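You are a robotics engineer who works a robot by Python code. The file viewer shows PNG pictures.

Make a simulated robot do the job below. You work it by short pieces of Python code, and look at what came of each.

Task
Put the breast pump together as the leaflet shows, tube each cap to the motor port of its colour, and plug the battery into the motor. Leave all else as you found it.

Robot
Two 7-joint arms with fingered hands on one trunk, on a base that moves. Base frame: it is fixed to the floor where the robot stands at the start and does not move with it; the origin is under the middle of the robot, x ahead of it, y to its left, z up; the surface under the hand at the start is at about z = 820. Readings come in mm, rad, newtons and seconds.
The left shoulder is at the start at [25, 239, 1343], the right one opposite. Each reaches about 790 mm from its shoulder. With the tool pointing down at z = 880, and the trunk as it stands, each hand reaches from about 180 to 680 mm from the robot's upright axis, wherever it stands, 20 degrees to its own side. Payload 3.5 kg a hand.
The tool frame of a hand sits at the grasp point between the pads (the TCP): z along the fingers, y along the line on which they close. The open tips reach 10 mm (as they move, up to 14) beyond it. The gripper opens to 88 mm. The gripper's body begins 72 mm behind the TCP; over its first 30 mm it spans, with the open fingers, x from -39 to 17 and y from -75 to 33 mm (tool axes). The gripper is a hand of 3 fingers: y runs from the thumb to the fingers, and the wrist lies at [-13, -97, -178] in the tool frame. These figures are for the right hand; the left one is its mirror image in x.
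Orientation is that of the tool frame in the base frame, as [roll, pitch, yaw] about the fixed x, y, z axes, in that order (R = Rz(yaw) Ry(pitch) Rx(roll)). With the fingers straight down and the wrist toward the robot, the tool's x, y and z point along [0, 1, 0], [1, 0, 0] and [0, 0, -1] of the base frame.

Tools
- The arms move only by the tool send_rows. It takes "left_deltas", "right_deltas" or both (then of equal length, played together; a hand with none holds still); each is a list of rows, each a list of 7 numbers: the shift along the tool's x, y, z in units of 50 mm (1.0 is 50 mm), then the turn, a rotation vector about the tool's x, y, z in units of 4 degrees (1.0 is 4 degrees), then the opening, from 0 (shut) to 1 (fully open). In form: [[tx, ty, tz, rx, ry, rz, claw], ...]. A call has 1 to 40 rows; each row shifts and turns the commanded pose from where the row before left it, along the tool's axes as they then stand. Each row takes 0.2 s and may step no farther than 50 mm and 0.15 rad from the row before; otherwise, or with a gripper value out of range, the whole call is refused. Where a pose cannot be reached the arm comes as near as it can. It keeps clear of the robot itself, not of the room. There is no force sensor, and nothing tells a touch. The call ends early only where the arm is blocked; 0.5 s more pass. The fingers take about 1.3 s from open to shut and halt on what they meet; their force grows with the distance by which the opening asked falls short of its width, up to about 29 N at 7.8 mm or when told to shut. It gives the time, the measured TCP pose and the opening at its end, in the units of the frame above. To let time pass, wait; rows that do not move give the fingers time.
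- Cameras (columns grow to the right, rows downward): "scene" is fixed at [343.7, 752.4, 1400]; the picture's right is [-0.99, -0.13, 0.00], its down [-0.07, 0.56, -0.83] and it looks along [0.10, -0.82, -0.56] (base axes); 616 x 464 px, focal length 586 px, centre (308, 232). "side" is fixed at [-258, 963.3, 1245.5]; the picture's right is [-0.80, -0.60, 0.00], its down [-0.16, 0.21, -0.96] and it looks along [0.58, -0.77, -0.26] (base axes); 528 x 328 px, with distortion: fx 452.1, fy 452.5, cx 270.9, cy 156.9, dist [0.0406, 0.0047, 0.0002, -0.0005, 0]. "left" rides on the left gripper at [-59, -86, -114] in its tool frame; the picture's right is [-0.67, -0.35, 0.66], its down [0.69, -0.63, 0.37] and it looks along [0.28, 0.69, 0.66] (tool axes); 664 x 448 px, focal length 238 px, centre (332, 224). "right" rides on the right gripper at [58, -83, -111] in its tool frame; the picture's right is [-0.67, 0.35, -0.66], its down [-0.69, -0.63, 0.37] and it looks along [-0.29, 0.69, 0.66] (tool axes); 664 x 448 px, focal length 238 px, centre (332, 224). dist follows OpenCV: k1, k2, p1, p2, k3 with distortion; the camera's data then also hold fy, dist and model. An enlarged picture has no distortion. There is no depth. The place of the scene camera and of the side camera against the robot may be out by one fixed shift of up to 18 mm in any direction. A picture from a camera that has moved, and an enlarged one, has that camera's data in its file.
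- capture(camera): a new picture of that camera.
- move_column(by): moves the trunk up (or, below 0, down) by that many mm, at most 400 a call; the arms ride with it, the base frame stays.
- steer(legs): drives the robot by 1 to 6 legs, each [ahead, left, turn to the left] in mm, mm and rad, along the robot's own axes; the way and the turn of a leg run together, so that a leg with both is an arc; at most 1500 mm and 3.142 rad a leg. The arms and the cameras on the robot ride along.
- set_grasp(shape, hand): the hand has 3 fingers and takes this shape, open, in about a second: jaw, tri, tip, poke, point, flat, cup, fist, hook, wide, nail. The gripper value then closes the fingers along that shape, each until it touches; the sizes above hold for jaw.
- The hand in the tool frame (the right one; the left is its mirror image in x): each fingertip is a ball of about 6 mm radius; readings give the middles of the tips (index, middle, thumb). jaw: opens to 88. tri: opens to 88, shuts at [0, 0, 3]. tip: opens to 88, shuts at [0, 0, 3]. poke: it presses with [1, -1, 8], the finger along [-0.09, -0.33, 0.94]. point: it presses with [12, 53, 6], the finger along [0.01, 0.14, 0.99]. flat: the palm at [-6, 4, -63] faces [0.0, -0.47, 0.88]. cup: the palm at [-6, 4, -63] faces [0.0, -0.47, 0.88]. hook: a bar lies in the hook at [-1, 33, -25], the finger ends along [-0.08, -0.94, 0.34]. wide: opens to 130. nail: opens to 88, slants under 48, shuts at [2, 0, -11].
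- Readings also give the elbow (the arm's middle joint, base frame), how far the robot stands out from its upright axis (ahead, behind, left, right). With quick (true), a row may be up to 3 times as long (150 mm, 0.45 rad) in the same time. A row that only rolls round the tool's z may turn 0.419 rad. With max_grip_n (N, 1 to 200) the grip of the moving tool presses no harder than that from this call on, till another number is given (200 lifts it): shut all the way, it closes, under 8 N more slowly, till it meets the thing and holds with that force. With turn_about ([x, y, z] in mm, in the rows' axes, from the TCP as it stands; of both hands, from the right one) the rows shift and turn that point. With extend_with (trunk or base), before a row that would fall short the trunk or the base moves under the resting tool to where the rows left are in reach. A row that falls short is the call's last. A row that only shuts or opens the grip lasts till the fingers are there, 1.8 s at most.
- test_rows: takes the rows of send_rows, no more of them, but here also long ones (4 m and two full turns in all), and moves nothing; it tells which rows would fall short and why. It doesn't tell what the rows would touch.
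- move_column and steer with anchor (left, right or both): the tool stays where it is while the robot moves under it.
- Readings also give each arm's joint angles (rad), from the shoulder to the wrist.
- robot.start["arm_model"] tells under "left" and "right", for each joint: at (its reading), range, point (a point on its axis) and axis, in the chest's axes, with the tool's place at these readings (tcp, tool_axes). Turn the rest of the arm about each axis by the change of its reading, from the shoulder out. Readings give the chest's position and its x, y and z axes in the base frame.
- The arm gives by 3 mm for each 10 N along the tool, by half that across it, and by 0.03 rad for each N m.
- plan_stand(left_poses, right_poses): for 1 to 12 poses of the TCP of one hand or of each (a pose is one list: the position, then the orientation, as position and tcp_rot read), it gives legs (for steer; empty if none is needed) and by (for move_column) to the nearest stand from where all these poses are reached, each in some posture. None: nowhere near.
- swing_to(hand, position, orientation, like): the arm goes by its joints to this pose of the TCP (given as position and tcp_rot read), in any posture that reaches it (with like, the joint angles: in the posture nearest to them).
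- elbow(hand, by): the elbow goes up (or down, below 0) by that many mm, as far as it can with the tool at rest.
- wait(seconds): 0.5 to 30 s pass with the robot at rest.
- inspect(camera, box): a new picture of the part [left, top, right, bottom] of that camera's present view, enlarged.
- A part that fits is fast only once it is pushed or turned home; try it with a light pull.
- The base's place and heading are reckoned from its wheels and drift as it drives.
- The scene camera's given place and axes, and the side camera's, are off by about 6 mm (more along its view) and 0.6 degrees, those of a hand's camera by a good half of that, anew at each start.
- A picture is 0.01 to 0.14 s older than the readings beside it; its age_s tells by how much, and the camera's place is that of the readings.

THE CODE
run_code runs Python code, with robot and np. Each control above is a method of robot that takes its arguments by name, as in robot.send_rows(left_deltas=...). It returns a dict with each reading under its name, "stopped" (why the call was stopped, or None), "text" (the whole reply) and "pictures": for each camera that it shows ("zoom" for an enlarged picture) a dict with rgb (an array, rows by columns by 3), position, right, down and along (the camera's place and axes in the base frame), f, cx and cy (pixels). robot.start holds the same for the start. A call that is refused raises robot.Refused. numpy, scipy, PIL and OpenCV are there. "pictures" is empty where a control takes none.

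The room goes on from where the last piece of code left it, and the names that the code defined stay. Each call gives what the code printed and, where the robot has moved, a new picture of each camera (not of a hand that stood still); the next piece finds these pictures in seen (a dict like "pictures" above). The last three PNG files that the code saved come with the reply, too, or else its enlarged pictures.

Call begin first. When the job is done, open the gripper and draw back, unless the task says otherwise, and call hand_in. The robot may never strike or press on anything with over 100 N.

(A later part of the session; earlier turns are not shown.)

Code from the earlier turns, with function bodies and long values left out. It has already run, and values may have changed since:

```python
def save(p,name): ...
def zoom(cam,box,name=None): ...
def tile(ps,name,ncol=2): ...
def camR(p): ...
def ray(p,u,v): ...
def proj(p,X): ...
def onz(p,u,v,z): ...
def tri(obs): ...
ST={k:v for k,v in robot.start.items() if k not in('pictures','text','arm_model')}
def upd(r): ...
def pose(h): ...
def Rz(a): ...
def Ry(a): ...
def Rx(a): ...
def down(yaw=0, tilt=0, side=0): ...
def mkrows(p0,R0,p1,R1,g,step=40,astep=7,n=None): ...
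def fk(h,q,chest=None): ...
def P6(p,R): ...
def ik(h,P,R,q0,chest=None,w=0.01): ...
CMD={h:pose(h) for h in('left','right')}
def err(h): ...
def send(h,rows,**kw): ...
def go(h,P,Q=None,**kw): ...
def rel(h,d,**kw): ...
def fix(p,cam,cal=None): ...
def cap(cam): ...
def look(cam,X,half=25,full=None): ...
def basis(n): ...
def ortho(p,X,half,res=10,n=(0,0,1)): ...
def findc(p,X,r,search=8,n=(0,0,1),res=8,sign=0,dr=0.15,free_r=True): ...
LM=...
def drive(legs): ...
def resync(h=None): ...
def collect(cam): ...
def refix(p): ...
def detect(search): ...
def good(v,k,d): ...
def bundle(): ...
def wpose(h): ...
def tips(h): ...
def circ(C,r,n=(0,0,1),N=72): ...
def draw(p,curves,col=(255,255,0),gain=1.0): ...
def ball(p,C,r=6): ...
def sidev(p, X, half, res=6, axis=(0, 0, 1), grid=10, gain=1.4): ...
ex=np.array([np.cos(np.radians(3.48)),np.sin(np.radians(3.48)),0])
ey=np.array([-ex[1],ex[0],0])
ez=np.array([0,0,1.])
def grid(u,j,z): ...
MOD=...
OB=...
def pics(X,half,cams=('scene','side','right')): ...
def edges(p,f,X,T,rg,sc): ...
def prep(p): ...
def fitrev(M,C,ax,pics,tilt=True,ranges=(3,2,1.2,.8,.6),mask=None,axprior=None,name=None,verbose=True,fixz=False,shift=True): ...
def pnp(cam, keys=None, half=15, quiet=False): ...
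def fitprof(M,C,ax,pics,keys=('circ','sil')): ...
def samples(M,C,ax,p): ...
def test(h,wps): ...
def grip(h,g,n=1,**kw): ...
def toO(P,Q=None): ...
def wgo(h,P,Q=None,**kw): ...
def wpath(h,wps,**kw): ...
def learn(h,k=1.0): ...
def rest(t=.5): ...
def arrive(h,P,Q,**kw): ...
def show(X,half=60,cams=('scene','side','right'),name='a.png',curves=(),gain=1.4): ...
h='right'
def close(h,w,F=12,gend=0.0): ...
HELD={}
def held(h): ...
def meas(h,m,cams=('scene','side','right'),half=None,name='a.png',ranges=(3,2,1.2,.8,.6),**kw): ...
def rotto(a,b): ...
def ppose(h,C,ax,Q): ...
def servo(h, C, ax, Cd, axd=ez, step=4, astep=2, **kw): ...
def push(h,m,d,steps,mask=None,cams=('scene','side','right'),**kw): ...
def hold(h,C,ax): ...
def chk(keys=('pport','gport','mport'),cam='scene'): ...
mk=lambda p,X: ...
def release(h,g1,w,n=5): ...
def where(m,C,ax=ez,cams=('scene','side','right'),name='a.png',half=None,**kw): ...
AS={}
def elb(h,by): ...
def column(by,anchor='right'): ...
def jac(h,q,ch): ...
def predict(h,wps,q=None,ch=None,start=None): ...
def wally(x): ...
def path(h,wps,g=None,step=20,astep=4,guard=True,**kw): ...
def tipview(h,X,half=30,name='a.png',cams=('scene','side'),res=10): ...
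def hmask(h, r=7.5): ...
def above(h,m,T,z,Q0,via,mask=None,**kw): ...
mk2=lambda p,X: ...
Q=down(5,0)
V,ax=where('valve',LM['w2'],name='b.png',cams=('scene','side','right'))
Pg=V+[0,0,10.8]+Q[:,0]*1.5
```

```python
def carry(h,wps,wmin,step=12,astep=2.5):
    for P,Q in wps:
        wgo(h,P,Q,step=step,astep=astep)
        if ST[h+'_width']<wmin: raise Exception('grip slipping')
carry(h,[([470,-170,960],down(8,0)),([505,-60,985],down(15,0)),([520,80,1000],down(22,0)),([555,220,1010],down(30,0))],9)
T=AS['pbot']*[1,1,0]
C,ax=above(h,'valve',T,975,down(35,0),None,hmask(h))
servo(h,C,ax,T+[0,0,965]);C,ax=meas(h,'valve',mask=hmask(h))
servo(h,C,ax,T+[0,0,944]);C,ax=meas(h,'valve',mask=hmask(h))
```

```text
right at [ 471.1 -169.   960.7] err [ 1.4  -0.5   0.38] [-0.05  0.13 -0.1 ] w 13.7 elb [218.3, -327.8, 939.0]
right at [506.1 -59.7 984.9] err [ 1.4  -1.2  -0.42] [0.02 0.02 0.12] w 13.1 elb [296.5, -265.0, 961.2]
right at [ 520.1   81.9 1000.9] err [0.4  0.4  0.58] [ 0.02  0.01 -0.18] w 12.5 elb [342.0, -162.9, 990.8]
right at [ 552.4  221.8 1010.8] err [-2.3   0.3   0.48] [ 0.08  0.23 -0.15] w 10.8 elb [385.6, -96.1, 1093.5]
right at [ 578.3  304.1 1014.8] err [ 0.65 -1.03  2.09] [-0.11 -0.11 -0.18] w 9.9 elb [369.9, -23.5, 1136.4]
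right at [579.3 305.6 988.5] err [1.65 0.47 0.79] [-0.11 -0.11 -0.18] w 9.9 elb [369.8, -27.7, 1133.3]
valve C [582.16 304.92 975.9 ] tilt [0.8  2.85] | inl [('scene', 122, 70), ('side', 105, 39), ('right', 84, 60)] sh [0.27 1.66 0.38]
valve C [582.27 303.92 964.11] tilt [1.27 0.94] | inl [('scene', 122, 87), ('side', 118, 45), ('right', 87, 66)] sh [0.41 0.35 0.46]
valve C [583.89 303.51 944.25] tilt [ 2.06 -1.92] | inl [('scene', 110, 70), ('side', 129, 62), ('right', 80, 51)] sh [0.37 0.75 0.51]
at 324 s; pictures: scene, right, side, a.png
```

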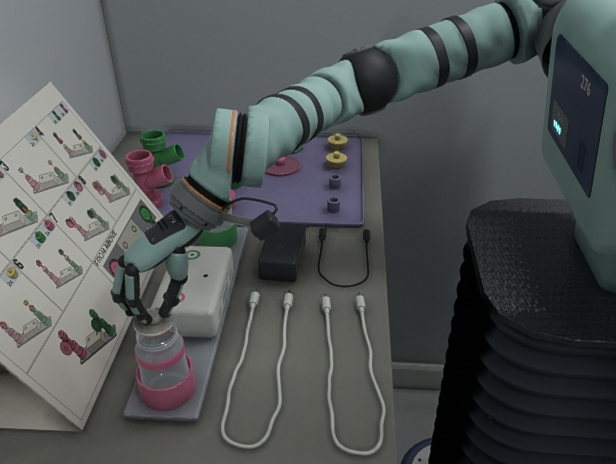

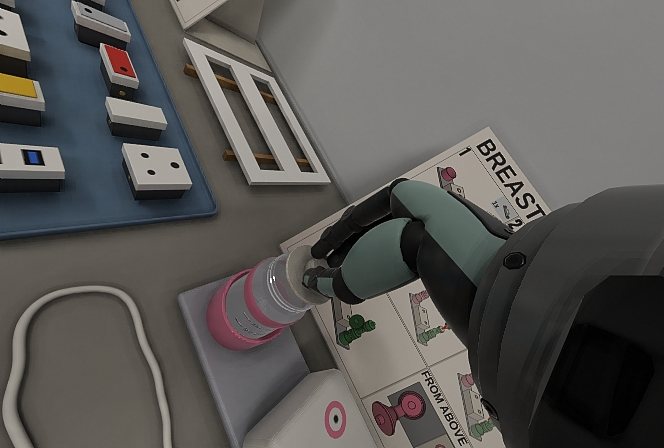

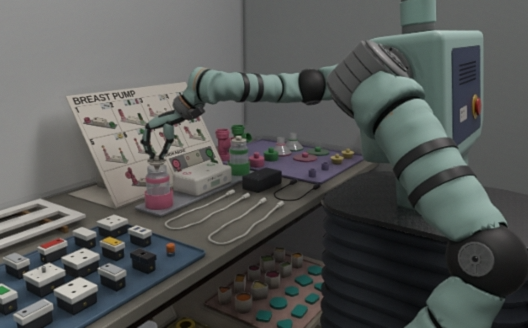

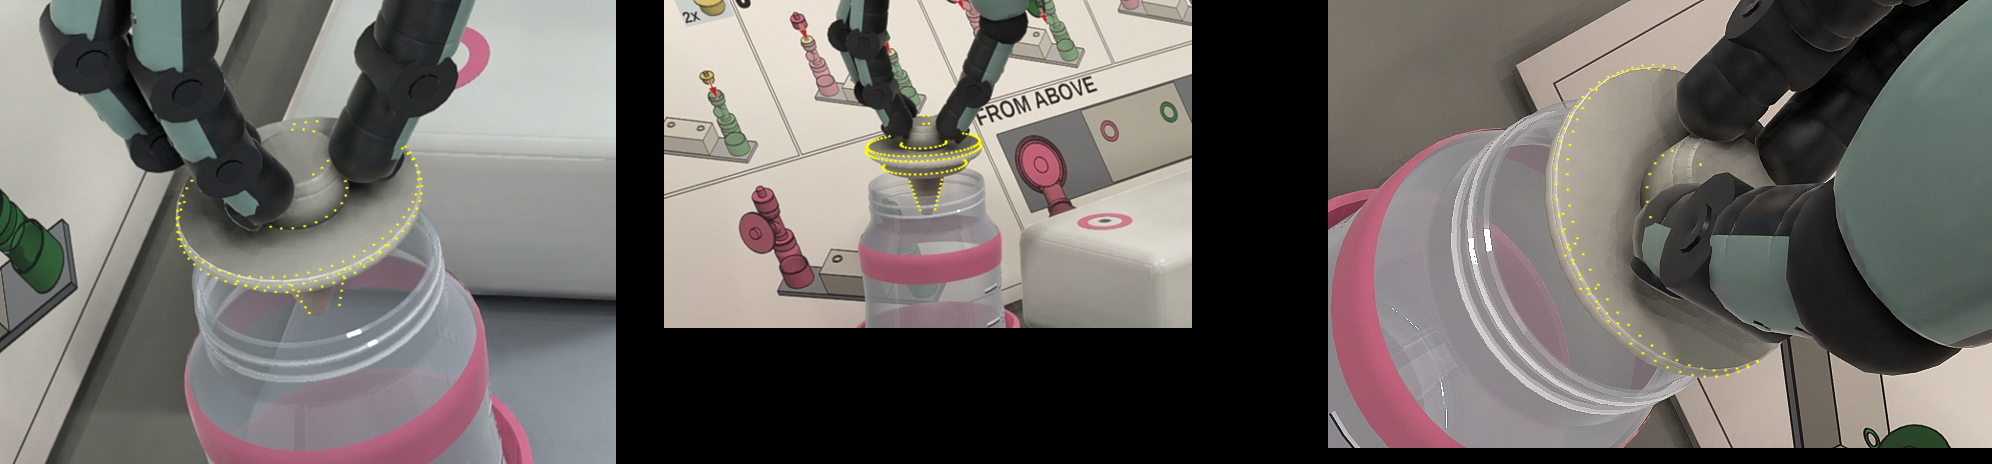

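```python
servo(h,C,ez,T+[0,0,935],step=3);C,ax=meas(h,'valve',mask=hmask(h),axprior=.3)
servo(h,C,ez,T+[0,0,932.5],step=2);C,ax=meas(h,'valve',mask=hmask(h),axprior=.3)
C,ax=push(h,'valve',-ez,[2,3,-4],mask=hmask(h),axprior=.3)
release(h,.36,16,6)
rel(h,[0,0,15],step=3);rel(h,[0,0,50],step=10);rest()
AS['pvalve'],_=where('valve',T+[0,0,932]);AS['pbot'],_=where('bot',AS['pbot'],mask=mk2,name='b.png',tilt=False)
```

```text
valve C [584.35 303.15 933.24] tilt [-0.12 -0.95] | inl [('scene', 119, 85), ('side', 133, 70), ('right', 83, 69)] sh [-0.2   0.37 -0.13]
valve C [582.61 304.51 932.4 ] tilt [-0.99 -0.67] | inl [('scene', 128, 101), ('side', 145, 80), ('right', 81, 55)] sh [0.33 0.1  0.36]
  step 2 C [582.89 304.17 931.83] ax [ 0.05 -0.68 89.32] lag 1.2 w 9.8
  step 3 C [582.16 304.21 931.86] ax [ 0.08 -0.84 89.15] lag 2.5 w 10.3
  step -4 C [583.5  302.74 931.84] ax [ 1.77 -2.22 87.16] lag 0.9 w 10.1
right open 30.4
right at [577.8 304.  962.8] err [ 1.22 -0.97  2.2 ] [-0.06 -0.04  0.22] w 30.4 elb [371.8, -43.3, 1105.7]
right at [ 577.4  305.2 1013.3] err [0.82 0.23 2.7 ] [ 0.01 -0.13  0.21] w 30.4 elb [376.1, -43.1, 1128.3]
valve C [582.59 303.94 931.62] tilt [-0.04  0.21] | inl [('scene', 168, 129), ('side', 146, 73), ('right', 150, 116)] sh [-0.38 -0.26 -0.55]
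bot C [582.75 303.52 928.95] tilt [0. 0.] | inl [('scene', 108, 79), ('side', 95, 64), ('right', 111, 72)] sh [-0.35 -0.47 -0.3 ]
at 336 s; pictures: scene, right, side, a.png, b.png
```

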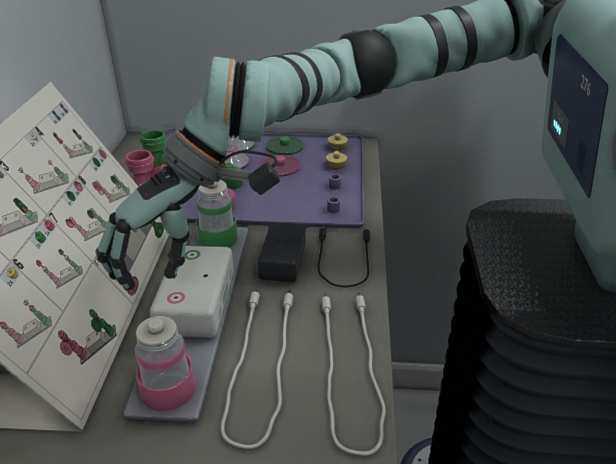

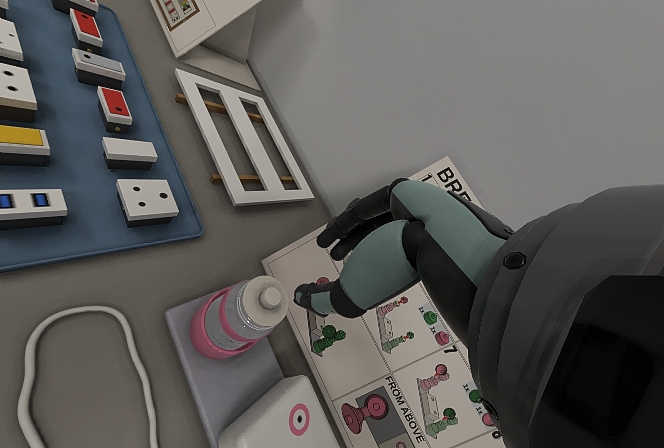

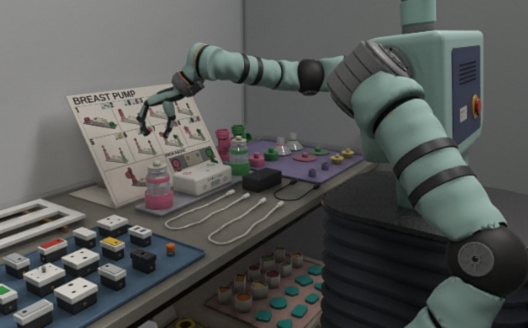

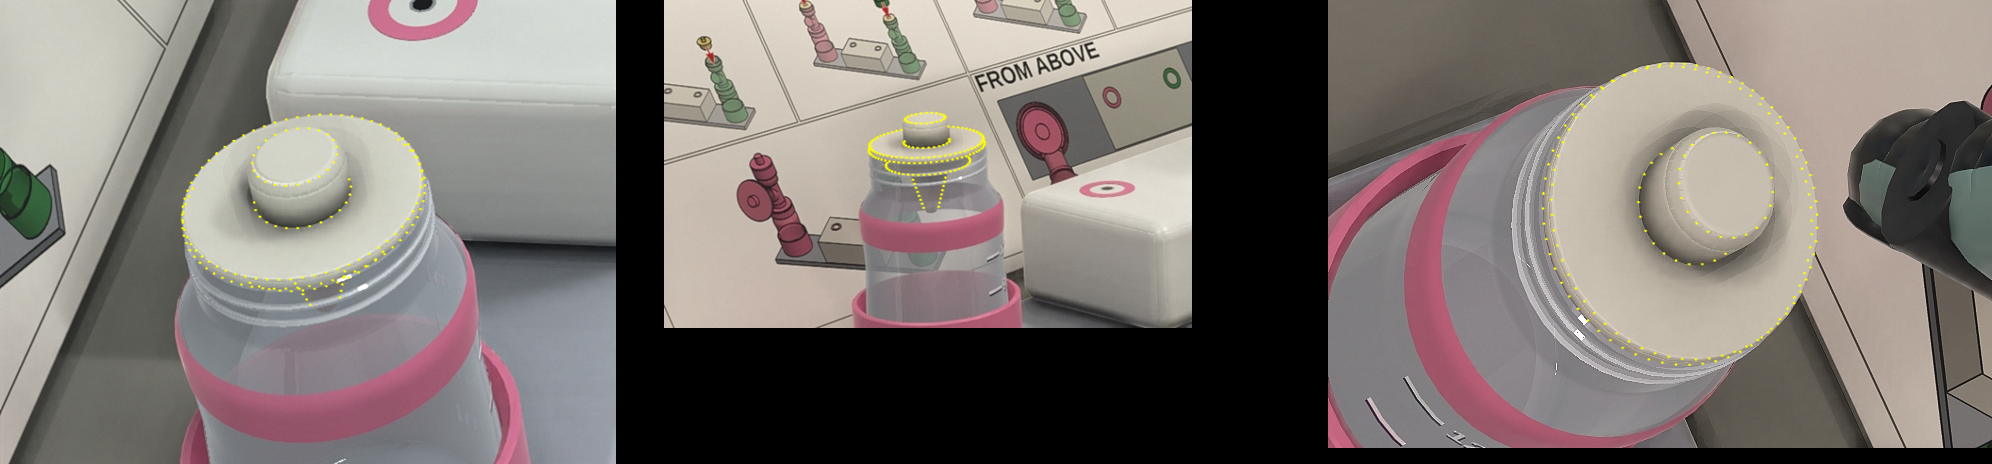

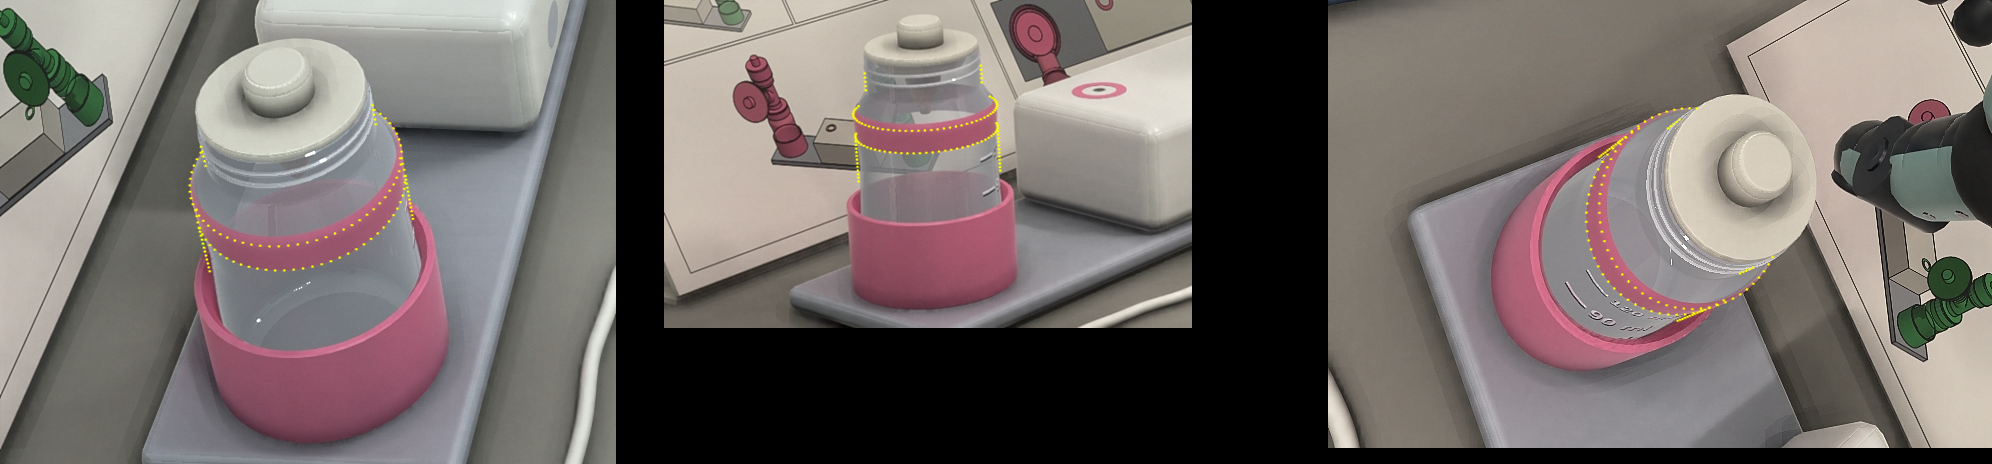

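```python
wpath(h,[([560,150,1040],down(25,0)),([620,-120,1040],down(5,0))])
column(-40)
wgo(h,[640,-190,1010],down(0,0),g=.75);rest()
cr=pnp('right',['pcap','gcap','gport','mport'])
MOD['port']=dict(prof=[(-25,16.6),(-.3,16.6)],circ=[(0,17),(0,14.2)],sil=[(-20,17,-1,17)])
ims=[]
for k in('gconn','pconn'):
    OB[k][2]=924.4
    d=-ex*np.cos(np.radians(25))+ez*np.sin(np.radians(25));X=OB[k]*[1,1,0]-ex*44+[0,0,883]
    ps=pics(X,30);ps[2]=cr(ps[2])
    C,ax,vis=fitrev(MOD['port'],X,d,ps,ranges=(4,3,2,1,.6));fitprof(MOD['port'],C,ax,ps);C,ax,vis=fitrev(MOD['port'],C,ax,ps,ranges=(1,.6));ims+=vis
    print(k,(C-OB[k])@ex,(C-OB[k])@ey,C[2]-924.4,'elev',np.degrees(np.arcsin(ax[2])),'az',np.degrees(np.arctan2(-ax[1],-ax[0])))
tile(ims,'a.png',3)
f=cap('scene');g=cap('side');print(tri([(f,51,82),(g,186,82.5)]))
```

```text
right at [ 617.  -121.7 1039.2] err [-1.35 -1.13  0.09] [ 0.22  0.07 -0.19] w 30.6 elb [336.4, -349.5, 1132.7]
chest [44.3, 72.4, 1124.9] None [616.7, -120.7, 1038.4] [347.7, -349.7, 1113.4] [84.4, 519.8, 530.9] [-201.0, 253.0]
right at [ 641.5 -191.2 1012.7] err [ 1.5 -1.2  2.7] [-0.34 -0.02  0.18] w 65.8 elb [328.4, -374.9, 1102.1]
pnp right ['pcap', 'gcap'] [ 0.49  1.58 -0.76] [ 0.03 -0.01  0.04] res 0.05
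 C [ 726.22 -209.91  886.85] tilt [-69.96  -6.95] | inl [('scene', 59, 28), ('side', 55, 23), ('right', 100, 54)] sh []
   circ [ 0. 17.] -> [ 0.02 16.93] 93 43
   circ [ 0.  14.2] -> [-0.07 14.89] 77 38
   sil [-20.  17.  -1.  17.] -> [-20.    16.91  -1.    16.91] 39 22
 C [ 726.04 -209.79  887.07] tilt [-69.8   -6.53] | inl [('scene', 67, 33), ('side', 60, 25), ('right', 105, 78)] sh []
gconn -46.029100847990236 -1.3094997304737699 -37.32504395988701 elev 19.02623553616755 az 6.904153438854642
 C [ 721.22 -124.2   885.77] tilt [-62.78 -14.14] | inl [('scene', 74, 32), ('side', 51, 25), ('right', 78, 53)] sh []
   circ [ 0.02 16.93] -> [-0.01 16.86] 80 39
   circ [-0.07 14.89] -> [-0.38 15.07] 72 38
   sil [-20.    16.91  -1.    16.91] -> [-20.    16.79  -1.    16.79] 27 13
 C [ 721.2  -124.2   886.05] tilt [-62.15 -14.68] | inl [('scene', 73, 41), ('side', 45, 26), ('right', 85, 55)] sh []
pconn -45.6618015871281 -0.5828040717163082 -38.352799838743294 elev 23.101958484872178 az 15.99367840072251
(array([ 845.87,  -40.27, 1083.12]), array([0.32, 0.32]))
at 345 s; pictures: scene, right, left, side, a.png
```

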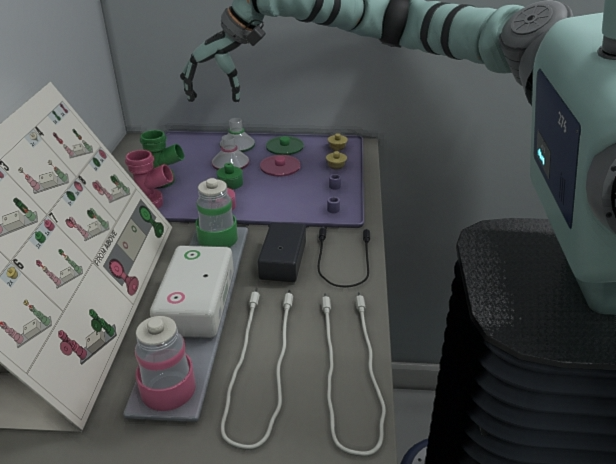

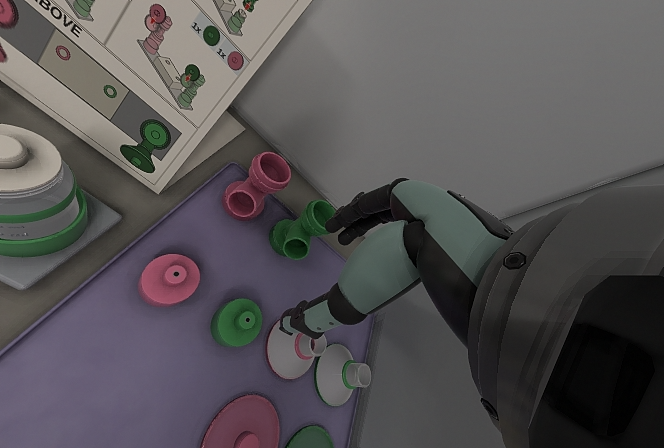

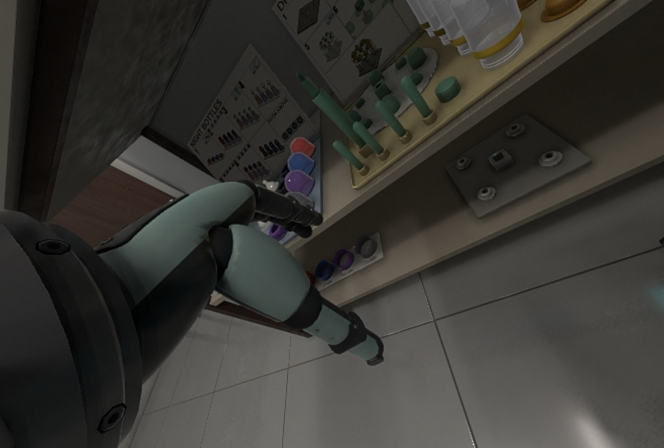

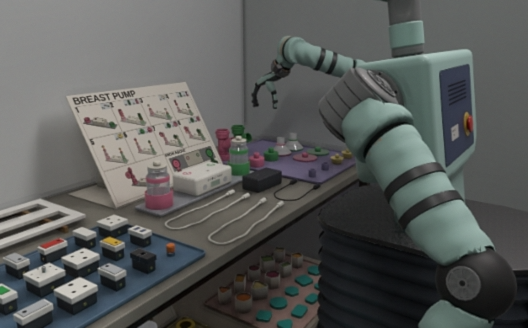

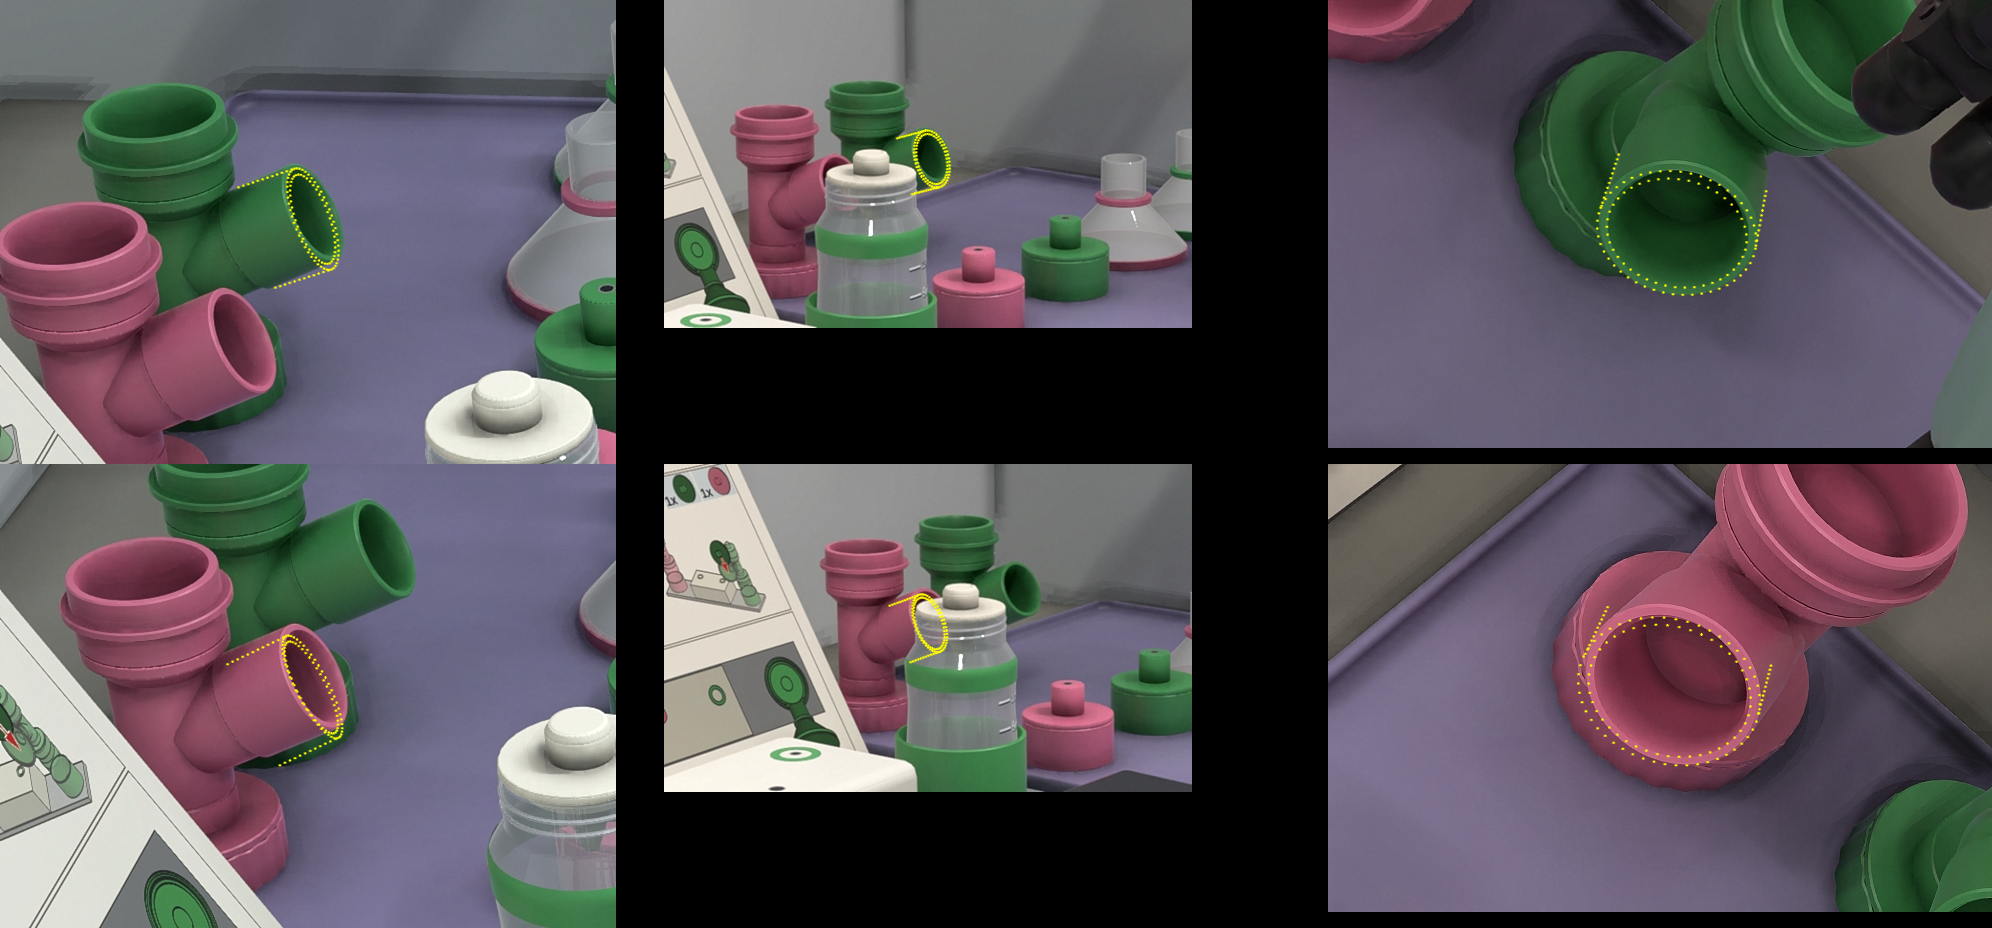

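```python
elb(h,-40);rest();cr=pnp('right',['pcap','gcap'])
def multi(M,X,d,ps,n=12,sp=2.5,sa=4,seed=0,**kw):
    rng=np.random.default_rng(seed);best=None;ps=[p for p in ps if p is not None];F=[prep(p) for p in ps]
    for i in range(n):
        X0=X+(rng.normal(size=3)*sp if i else 0);d0=d+(rng.normal(size=3)*np.radians(sa) if i else 0)
        C,ax,vis=fitrev(M,X0,d0,ps,verbose=False,**kw);s=0;N=0
        for p,f in zip(fitrev.pics,F):
            L,T_=samples(M,C,ax,p)
            if kw.get('mask'): m=kw['mask'](p,C+L);L,T_=L[m],T_[m]
            if len(L)<2: continue
            sc=p['f']/((C-p['position'])@p['along']);ok,nn,e,w=edges(p,f,C+L,T_,.6,sc)
            r=((e-proj(p,C+L))*nn).sum(1)/sc;s+=(ok*w*np.exp(-(r/.25)**2)).sum();N+=len(L)
        if best is None or s>best[0]: best=(s,C,ax,vis,N)
    print('multi score %.0f/%d'%(best[0],best[4]),'C',best[1],'ax',np.degrees(np.arcsin(best[2])))
    return best[1:4]
MOD['port']=dict(prof=[(-25,16.6),(-.3,16.6)],circ=[(-.2,17),(0,14.5)],sil=[(-20,17,-1,17)])
ims=[]
for k in('gconn','pconn'):
    d=-ex*np.cos(np.radians(25))+ez*np.sin(np.radians(25));X=OB[k]*[1,1,0]-ex*47.5+[0,0,888]
    ps=pics(X,30,('scene','side','right') if k=='gconn' else ('scene','right'));ps[-1]=cr(ps[-1])
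    C,ax,vis=multi(MOD['port'],X,d,ps,n=10,ranges=(2,1,.6));fitprof(MOD['port'],C,ax,ps);ims+=[vis[0],vis[-1]]
    print(k,(C-OB[k])@ex,(C-OB[k])@ey,C[2]-924.4,'elev',np.degrees(np.arcsin(ax[2])),'az',np.degrees(np.arctan2(-ax[1],-ax[0])))
tile(ims,'a.png',2)
```

```text
elbow [338.2, -356.8, 1062.2] [1.091, 1.009, -0.412, 1.676, 1.522, -1.899, 1.248] (array([ 1.3, -1.3,  2.8]), array([-0.06, -0.03,  0.18]))
pnp right ['pcap', 'gcap'] [1.03 1.48 0.74] [ 0.03 -0.02  0.02] res 0.03
multi score 173/354 C [ 725.01 -208.56  890.25] ax [-65.68  -3.25  24.07]
   circ [-0.2 17. ] -> [-0.28 16.89] 125 65
   circ [ 0.  14.5] -> [ 0.18 14.64] 117 66
   sil [-20.  17.  -1.  17.] -> [-20.    16.98  -1.    16.98] 39 34
gconn -46.98241048567803 -0.01842700692936844 -34.15170590673108 elev 24.07214379186821 az 3.5645452396237256
multi score 171/234 C [ 719.77 -123.7   890.01] ax [-64.77  -2.94  25.04]
   circ [-0.28 16.89] -> [-0.32 16.77] 98 66
   circ [ 0.18 14.64] -> [ 0.18 14.69] 82 73
   sil [-20.    16.98  -1.    16.98] -> [-20.    16.86  -1.    16.86] 48 47
pconn -47.06692400774592 -0.002734429437730582 -34.39014095414325 elev 25.036610872963585 az 3.242120454989476
at 346 s; pictures: scene, side, a.png
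```

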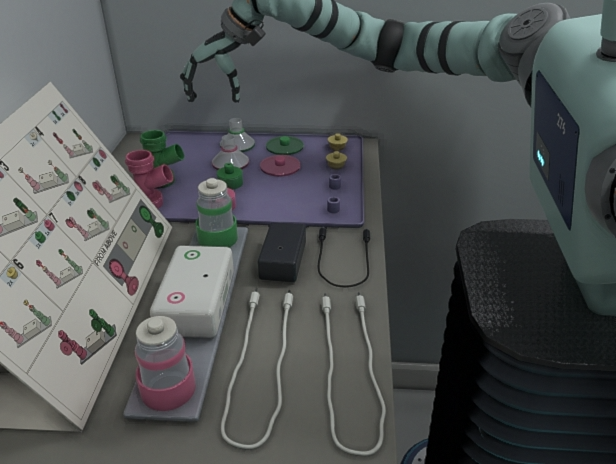

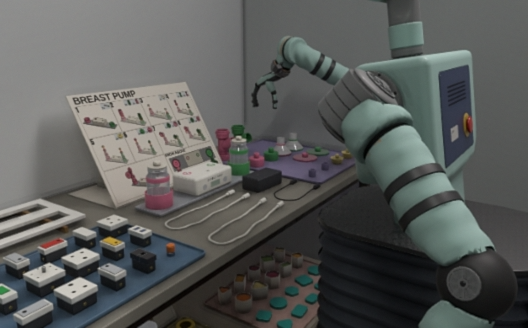

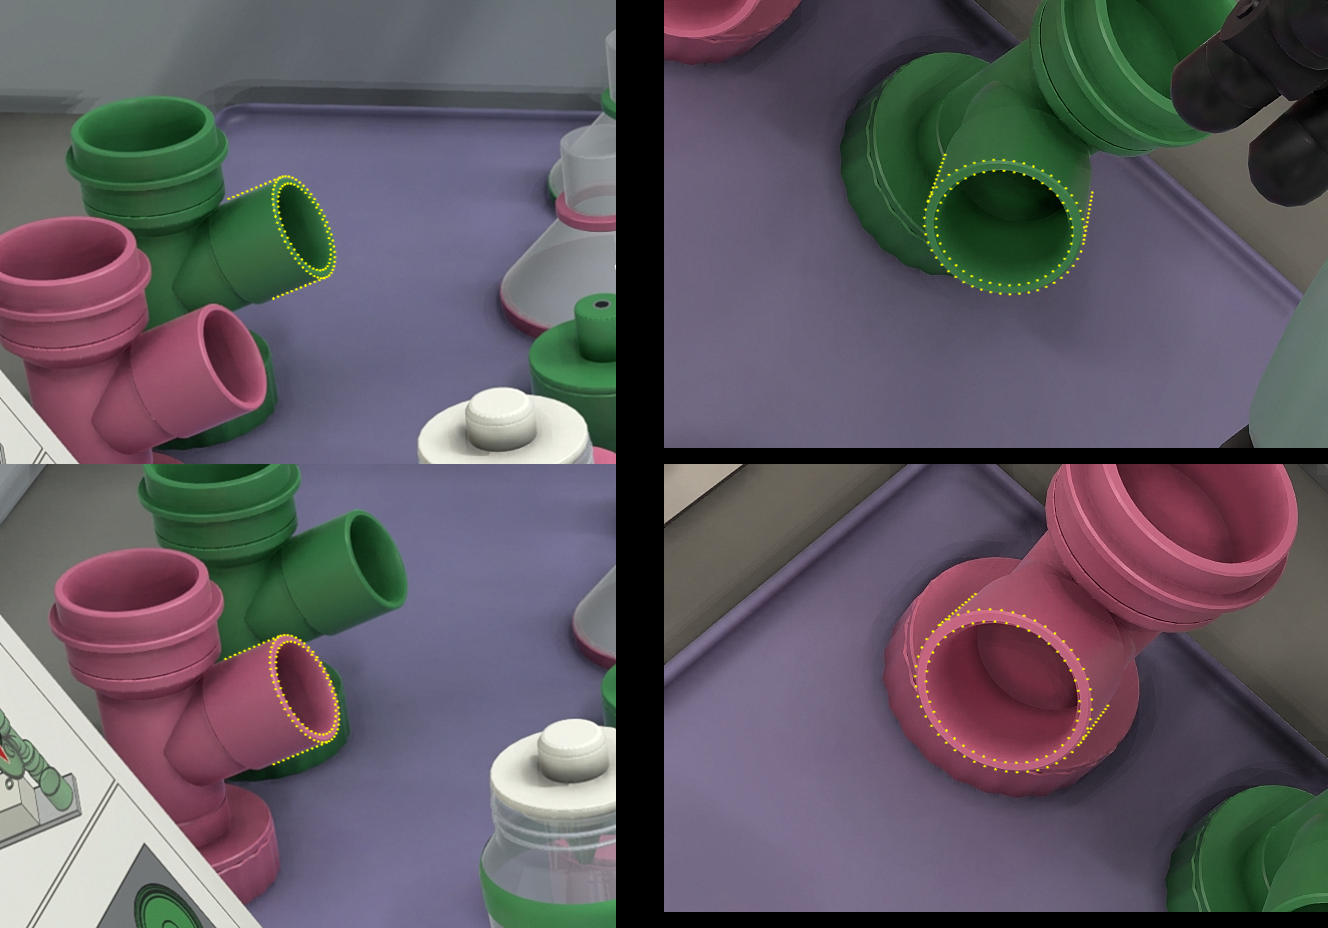

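```python
for k,yaws in(('pconn',(35,45)),('gconn',(-35,40))):
    for yw in yaws:
        for t in(0,5,10):
            wp=[(OB[k]+[0,0,60],down(yw,t)),(OB[k]-[0,0,18],down(yw,t))];o=predict(h,wp)
            print(k,yw,t,test('right',wp)[:100],o[-1][0],o[-1][1])
for t in(0,5,10):
    wp=[([570,100,1100],down(40,t)),([583,303,1060],down(45,t)),([583,303,990],down(45,t))];print(t,test('right',wp)[:100])
    wp=[([604,-16,1060],down(-35,t)),([604,-16,990],down(-35,t))];print(t,test('right',wp)[:100],predict(h,wp)[-1])
```

```text
pconn 35 0 every row is in reach [ 1.39  0.52 -0.4   0.54  1.44 -1.32 -0.15] [ 408.38 -207.66 1070.31]
pconn 35 5 every row is in reach [ 1.29  0.56 -0.37  0.71  1.43 -1.27 -0.13] [ 398.21 -228.33 1046.54]
pconn 35 10 every row is in reach [ 1.21  0.58 -0.33  0.82  1.42 -1.2  -0.14] [ 388.22 -242.53 1027.95]
pconn 45 0 right hand would fall short: row 8 (row 8: the arm is stretched; short by 10.0 mm and 0.0 rad; the l [ 1.48  0.49 -0.37  0.32  1.54 -1.36 -0.45] [ 418.72 -167.7  1121.4 ]
pconn 45 5 every row is in reach [ 1.4   0.52 -0.31  0.44  1.55 -1.32 -0.46] [ 409.12 -207.16 1073.56]
pconn 45 10 every row is in reach [ 1.3   0.54 -0.27  0.6   1.57 -1.29 -0.45] [ 399.53 -225.56 1048.87]
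gconn -35 0 every row is in reach [ 1.38  0.59 -0.69  0.7   0.97 -1.53  1.41] [ 405.27 -223.07 1069.51]
gconn -35 5 every row is in reach [ 1.32  0.62 -0.69  0.83  0.88 -1.54  1.5 ] [ 398.89 -236.06 1056.  ]
gconn -35 10 every row is in reach [ 1.28  0.64 -0.7   0.93  0.79 -1.54  1.57] [ 393.14 -245.06 1044.8 ]
gconn 40 0 right hand would fall short: row 5 (row 5: the arm is stretched; short by 9.0 mm and 0.035 rad; the  [ 1.53  0.56 -0.15  0.09  1.38 -1.35 -0.62] [ 415.45 -180.77 1178.65]
gconn 40 5 right hand would fall short: row 8 (row 8: the arm is stretched; short by 19.0 mm and 0.0 rad; the l [ 1.54  0.57 -0.25  0.03  1.57 -1.27 -0.75] [ 406.6  -232.56 1089.56]
gconn 40 10 every row is in reach [ 1.35  0.62 -0.2   0.37  1.61 -1.28 -0.62] [ 400.92 -243.97 1074.73]
0 every row is in reach
0 every row is in reach (array([ 1.54,  0.69, -1.04,  1.63,  1.82, -2.46,  2.67]), array([ 409.57, -232.28, 1117.63]), array([ 517.47,   29.3 , 1167.87]))
5 every row is in reach
5 every row is in reach (array([ 1.54,  0.68, -1.07,  1.67,  1.78, -2.51,  2.74]), array([ 410.06, -229.74, 1115.3 ]), array([ 505.07,   37.99, 1158.74]))
10 every row is in reach
10 every row is in reach (array([ 1.54,  0.67, -1.09,  1.71,  1.74, -2.58,  2.81]), array([ 410.59, -226.65, 1112.27]), array([ 493.36,   46.18, 1148.33]))
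at 346 s; pictures: scene, side
```

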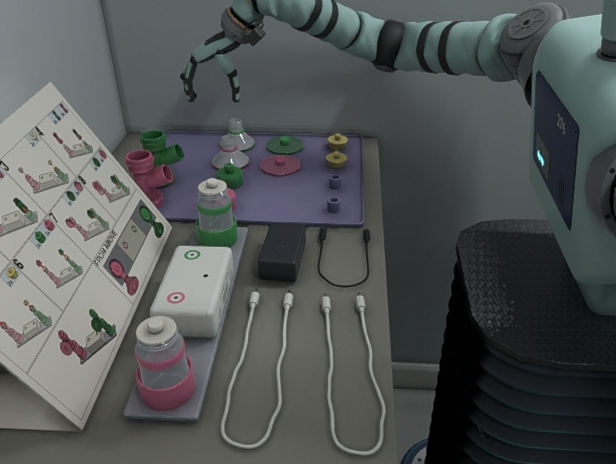

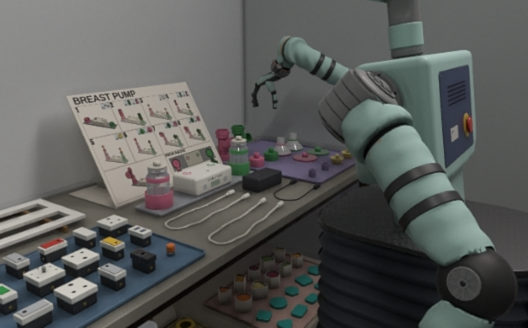

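```python
Q=down(35,3);Pg=OB['pconn']*[1,1,0]+[0,0,908]+Q[:,0]*1.5
wgo(h,[700,-170,1010],down(20,3),g=.72)
wgo(h,Pg+[0,0,80],Q,step=12)
arrive(h,Pg+[0,0,45],Q,step=8)
arrive(h,Pg,Q,step=5)
show(Pg,55);
```

```text
right at [ 700.8 -171.3 1010.2] err [ 0.8 -1.3  0.2] [ 0.04 -0.12  0.18] w 64.0 elb [366.9, -317.7, 1060.1]
right at [ 768.2 -120.9  989. ] err [ 2.31 -1.28  1.  ] [0.02 0.07 0.08] w 64.0 elb [409.4, -228.1, 1091.9]
right arrived [ 764.7 -119.2  953.5] off [-1.19  0.42  0.5 ] [-0.07 -0.2   0.13] elb [406.8, -231.2, 1069.9]
right arrived [ 765.6 -120.4  909.5] off [-0.29 -0.78  1.5 ] [ 0.04 -0.26 -0.32] elb [400.3, -225.2, 1049.0]
at 357 s; pictures: scene, right, side, a.png
```

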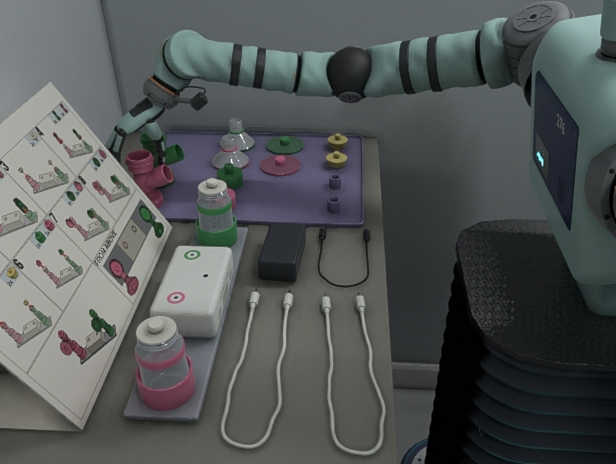

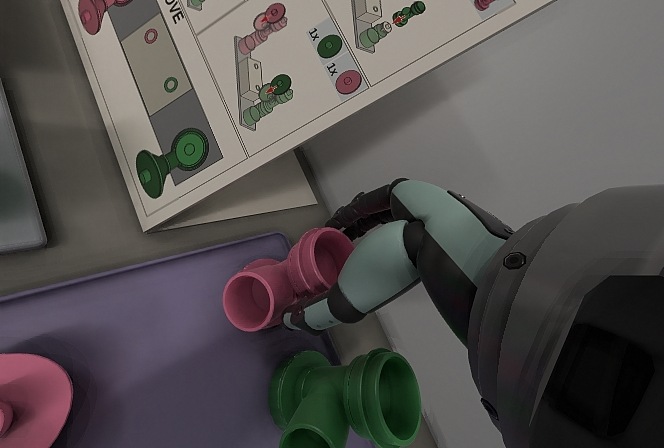

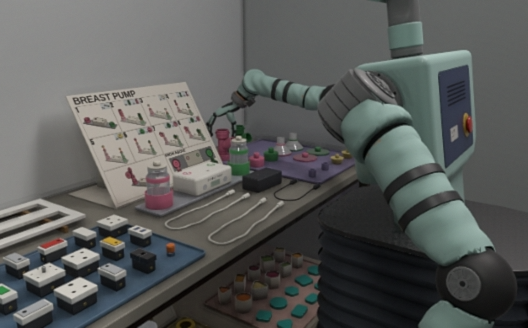

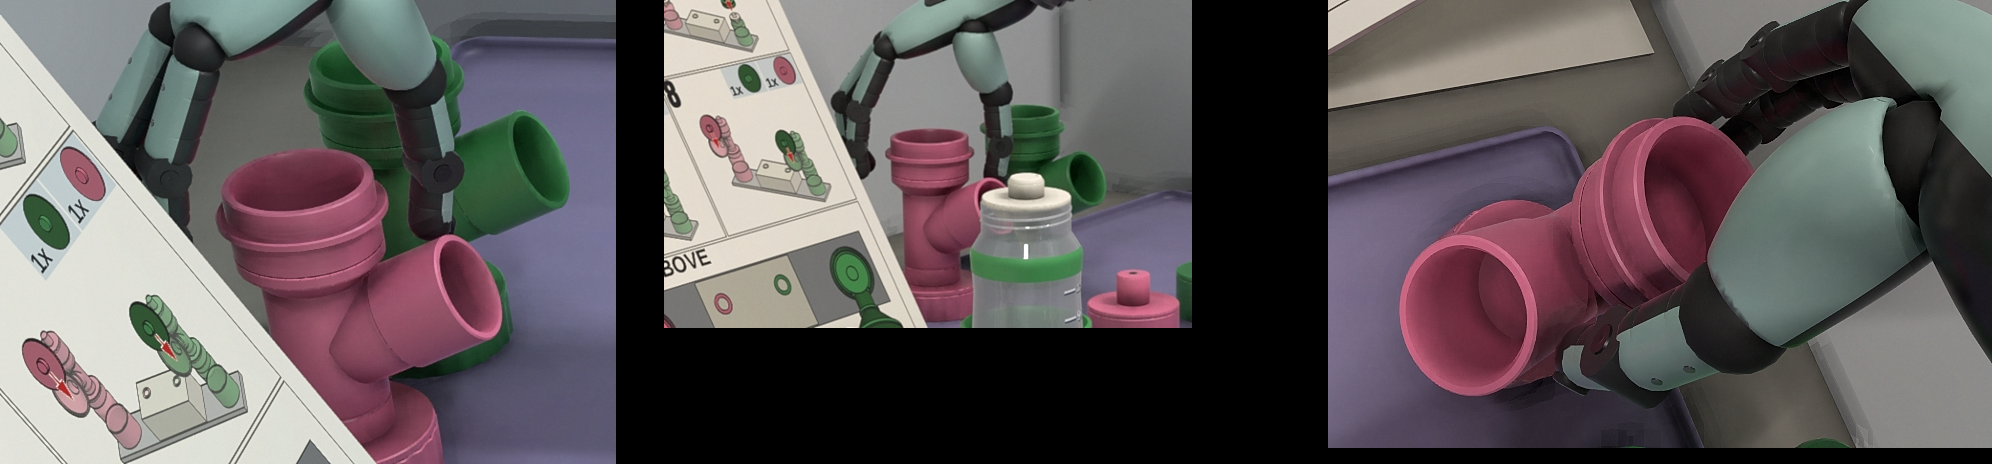

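```python
close(h,45,18);rest();hold(h,OB['pconn'],ez)
rel(h,[0,0,15],step=4);wgo(h,[735,-135,985],step=10);wgo(h,[660,-130,1050],step=12);rest()
C,ax=meas(h,'conn',mask=hmask(h));print(HELD[h])
```

```text
right closed 35.3 [[5.3, 25.5, 2.7], [-8.7, 25.3, 3.3], [0.4, -24.9, 1.7]]
right at [ 766.3 -121.1  923.7] err [ 1.45 -3.45  1.45] [-0.17 -0.11  0.01] w 35.4 elb [402.1, -229.5, 1055.1]
right at [ 735.6 -135.4  985.1] err [ 1.49 -2.75  1.6 ] [-0.17 -0.11  0.01] w 34.8 elb [389.7, -266.6, 1059.0]
right at [ 659.2 -128.1 1049.2] err [ 0.09 -0.45  0.7 ] [-0.38 -0.11 -0.22] w 34.5 elb [367.0, -320.9, 1066.9]
conn C [ 659.86 -128.41 1064.45] tilt [-0.12 -0.86] | inl [('scene', 126, 109), ('side', 117, 79), ('right', 97, 79)] sh [ 0.28 -0.07  0.04]
(array([ -0.68,   1.2 , -15.31]), array([-0.01,  0.04, -1.  ]))
at 366 s; pictures: scene, right, side, a.png
```

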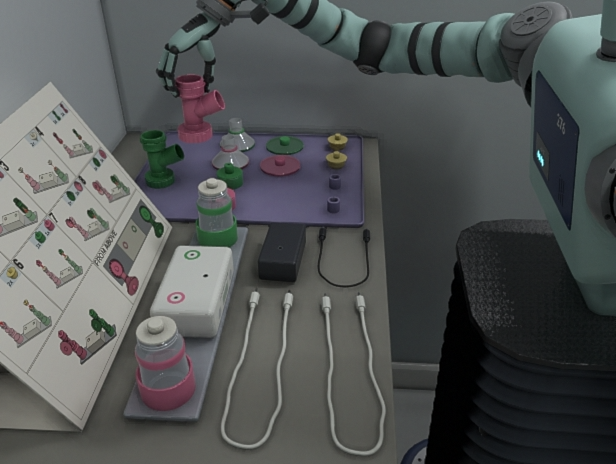

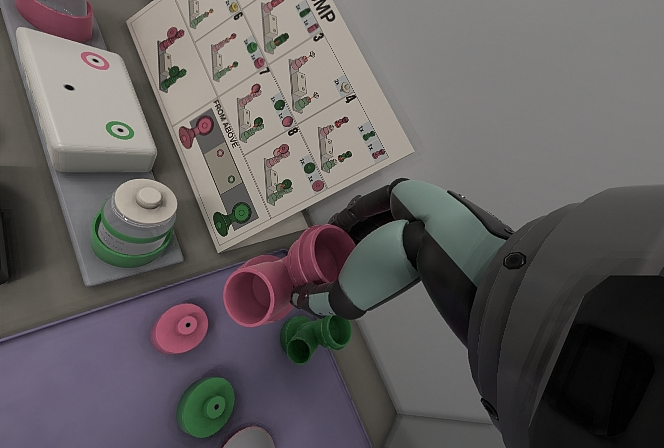

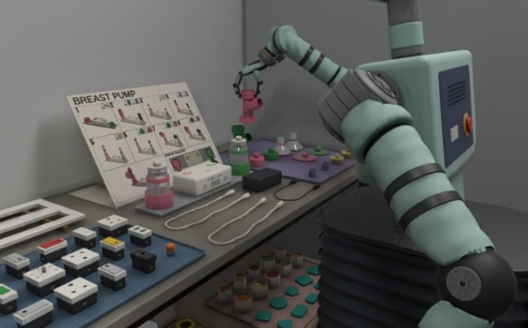

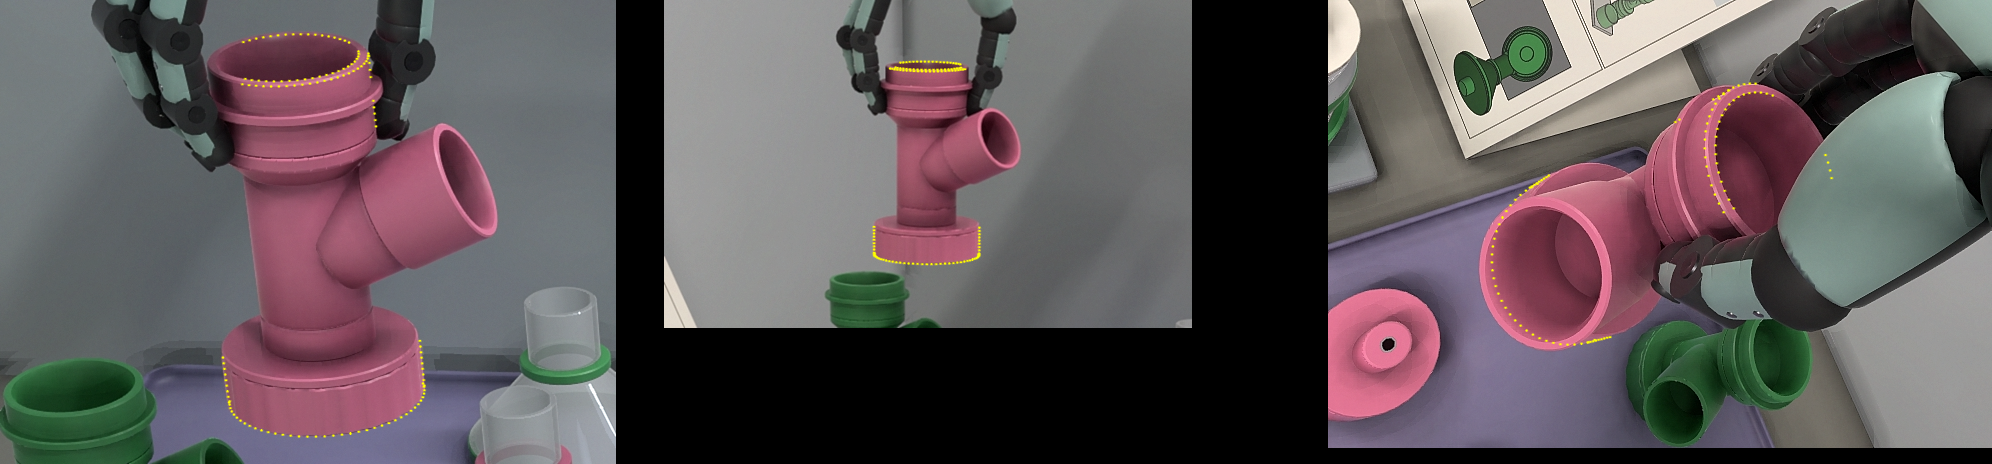

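```python
MOD['conn']['sil']=[(-23,22,-12,22),(-7,22,-1,22),(-99,28.15,-87,28.15),(-82,16,-72,16)]
Qc=CMD[h][1].copy();Qw=down(35.4,3)
carry(h,[([590,-60,1075],Qw),([560,100,1075],Qw),([570,230,1075],Qw)],30,step=15)
T=AS['pbot']*[1,1,0]
C,ax=above(h,'conn',T,1053,Qw,None,hmask(h))
servo(h,C,ax,T+[0,0,1046]);C,ax=meas(h,'conn',mask=hmask(h))
servo(h,C,ax,T+[0,0,1037]);C,ax=meas(h,'conn',mask=hmask(h));print('bottom off',C-ax*101-T)
```

```text
right at [ 588.9  -60.  1074.7] err [-0.21 -2.35  1.2 ] [-0.12 -0.08 -0.09] w 34.6 elb [367.7, -319.1, 1083.5]
right at [ 559.6  100.9 1075.8] err [ 0.49 -1.45  2.3 ] [-0.07 -0.05  0.02] w 34.4 elb [414.4, -213.2, 1104.4]
right at [ 569.8  232.1 1075. ] err [ 0.69 -0.25  1.5 ] [-0.08  0.16  0.2 ] w 34.4 elb [413.6, -91.7, 1129.9]
right at [ 582.2  305.3 1061.1] err [ 1.04 -0.64 -0.05] [-0.05  0.04  0.14] w 34.5 elb [381.7, -15.5, 1151.1]
right at [ 581.4  306.  1036.8] err [0.24 0.06 0.65] [-0.05  0.04  0.14] w 34.5 elb [387.8, -18.3, 1133.6]
conn C [ 582.23  306.52 1052.96] tilt [-0.06 -0.04] | inl [('scene', 129, 119), ('side', 130, 99), ('right', 94, 72)] sh [ 0.6  -0.12  0.1 ]
conn C [ 582.65  300.97 1045.16] tilt [ 0.31 -1.83] | inl [('scene', 117, 80), ('side', 117, 66), ('right', 91, 49)] sh [ 0.01  0.42 -0.2 ]
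conn C [ 581.79  306.75 1038.22] tilt [-0.09  1.5 ] | inl [('scene', 129, 112), ('side', 129, 111), ('right', 98, 67)] sh [ 0.46 -0.86 -0.23]
bottom off [ -0.81   0.59 937.25]
at 380 s; pictures: scene, right, side, a.png
```

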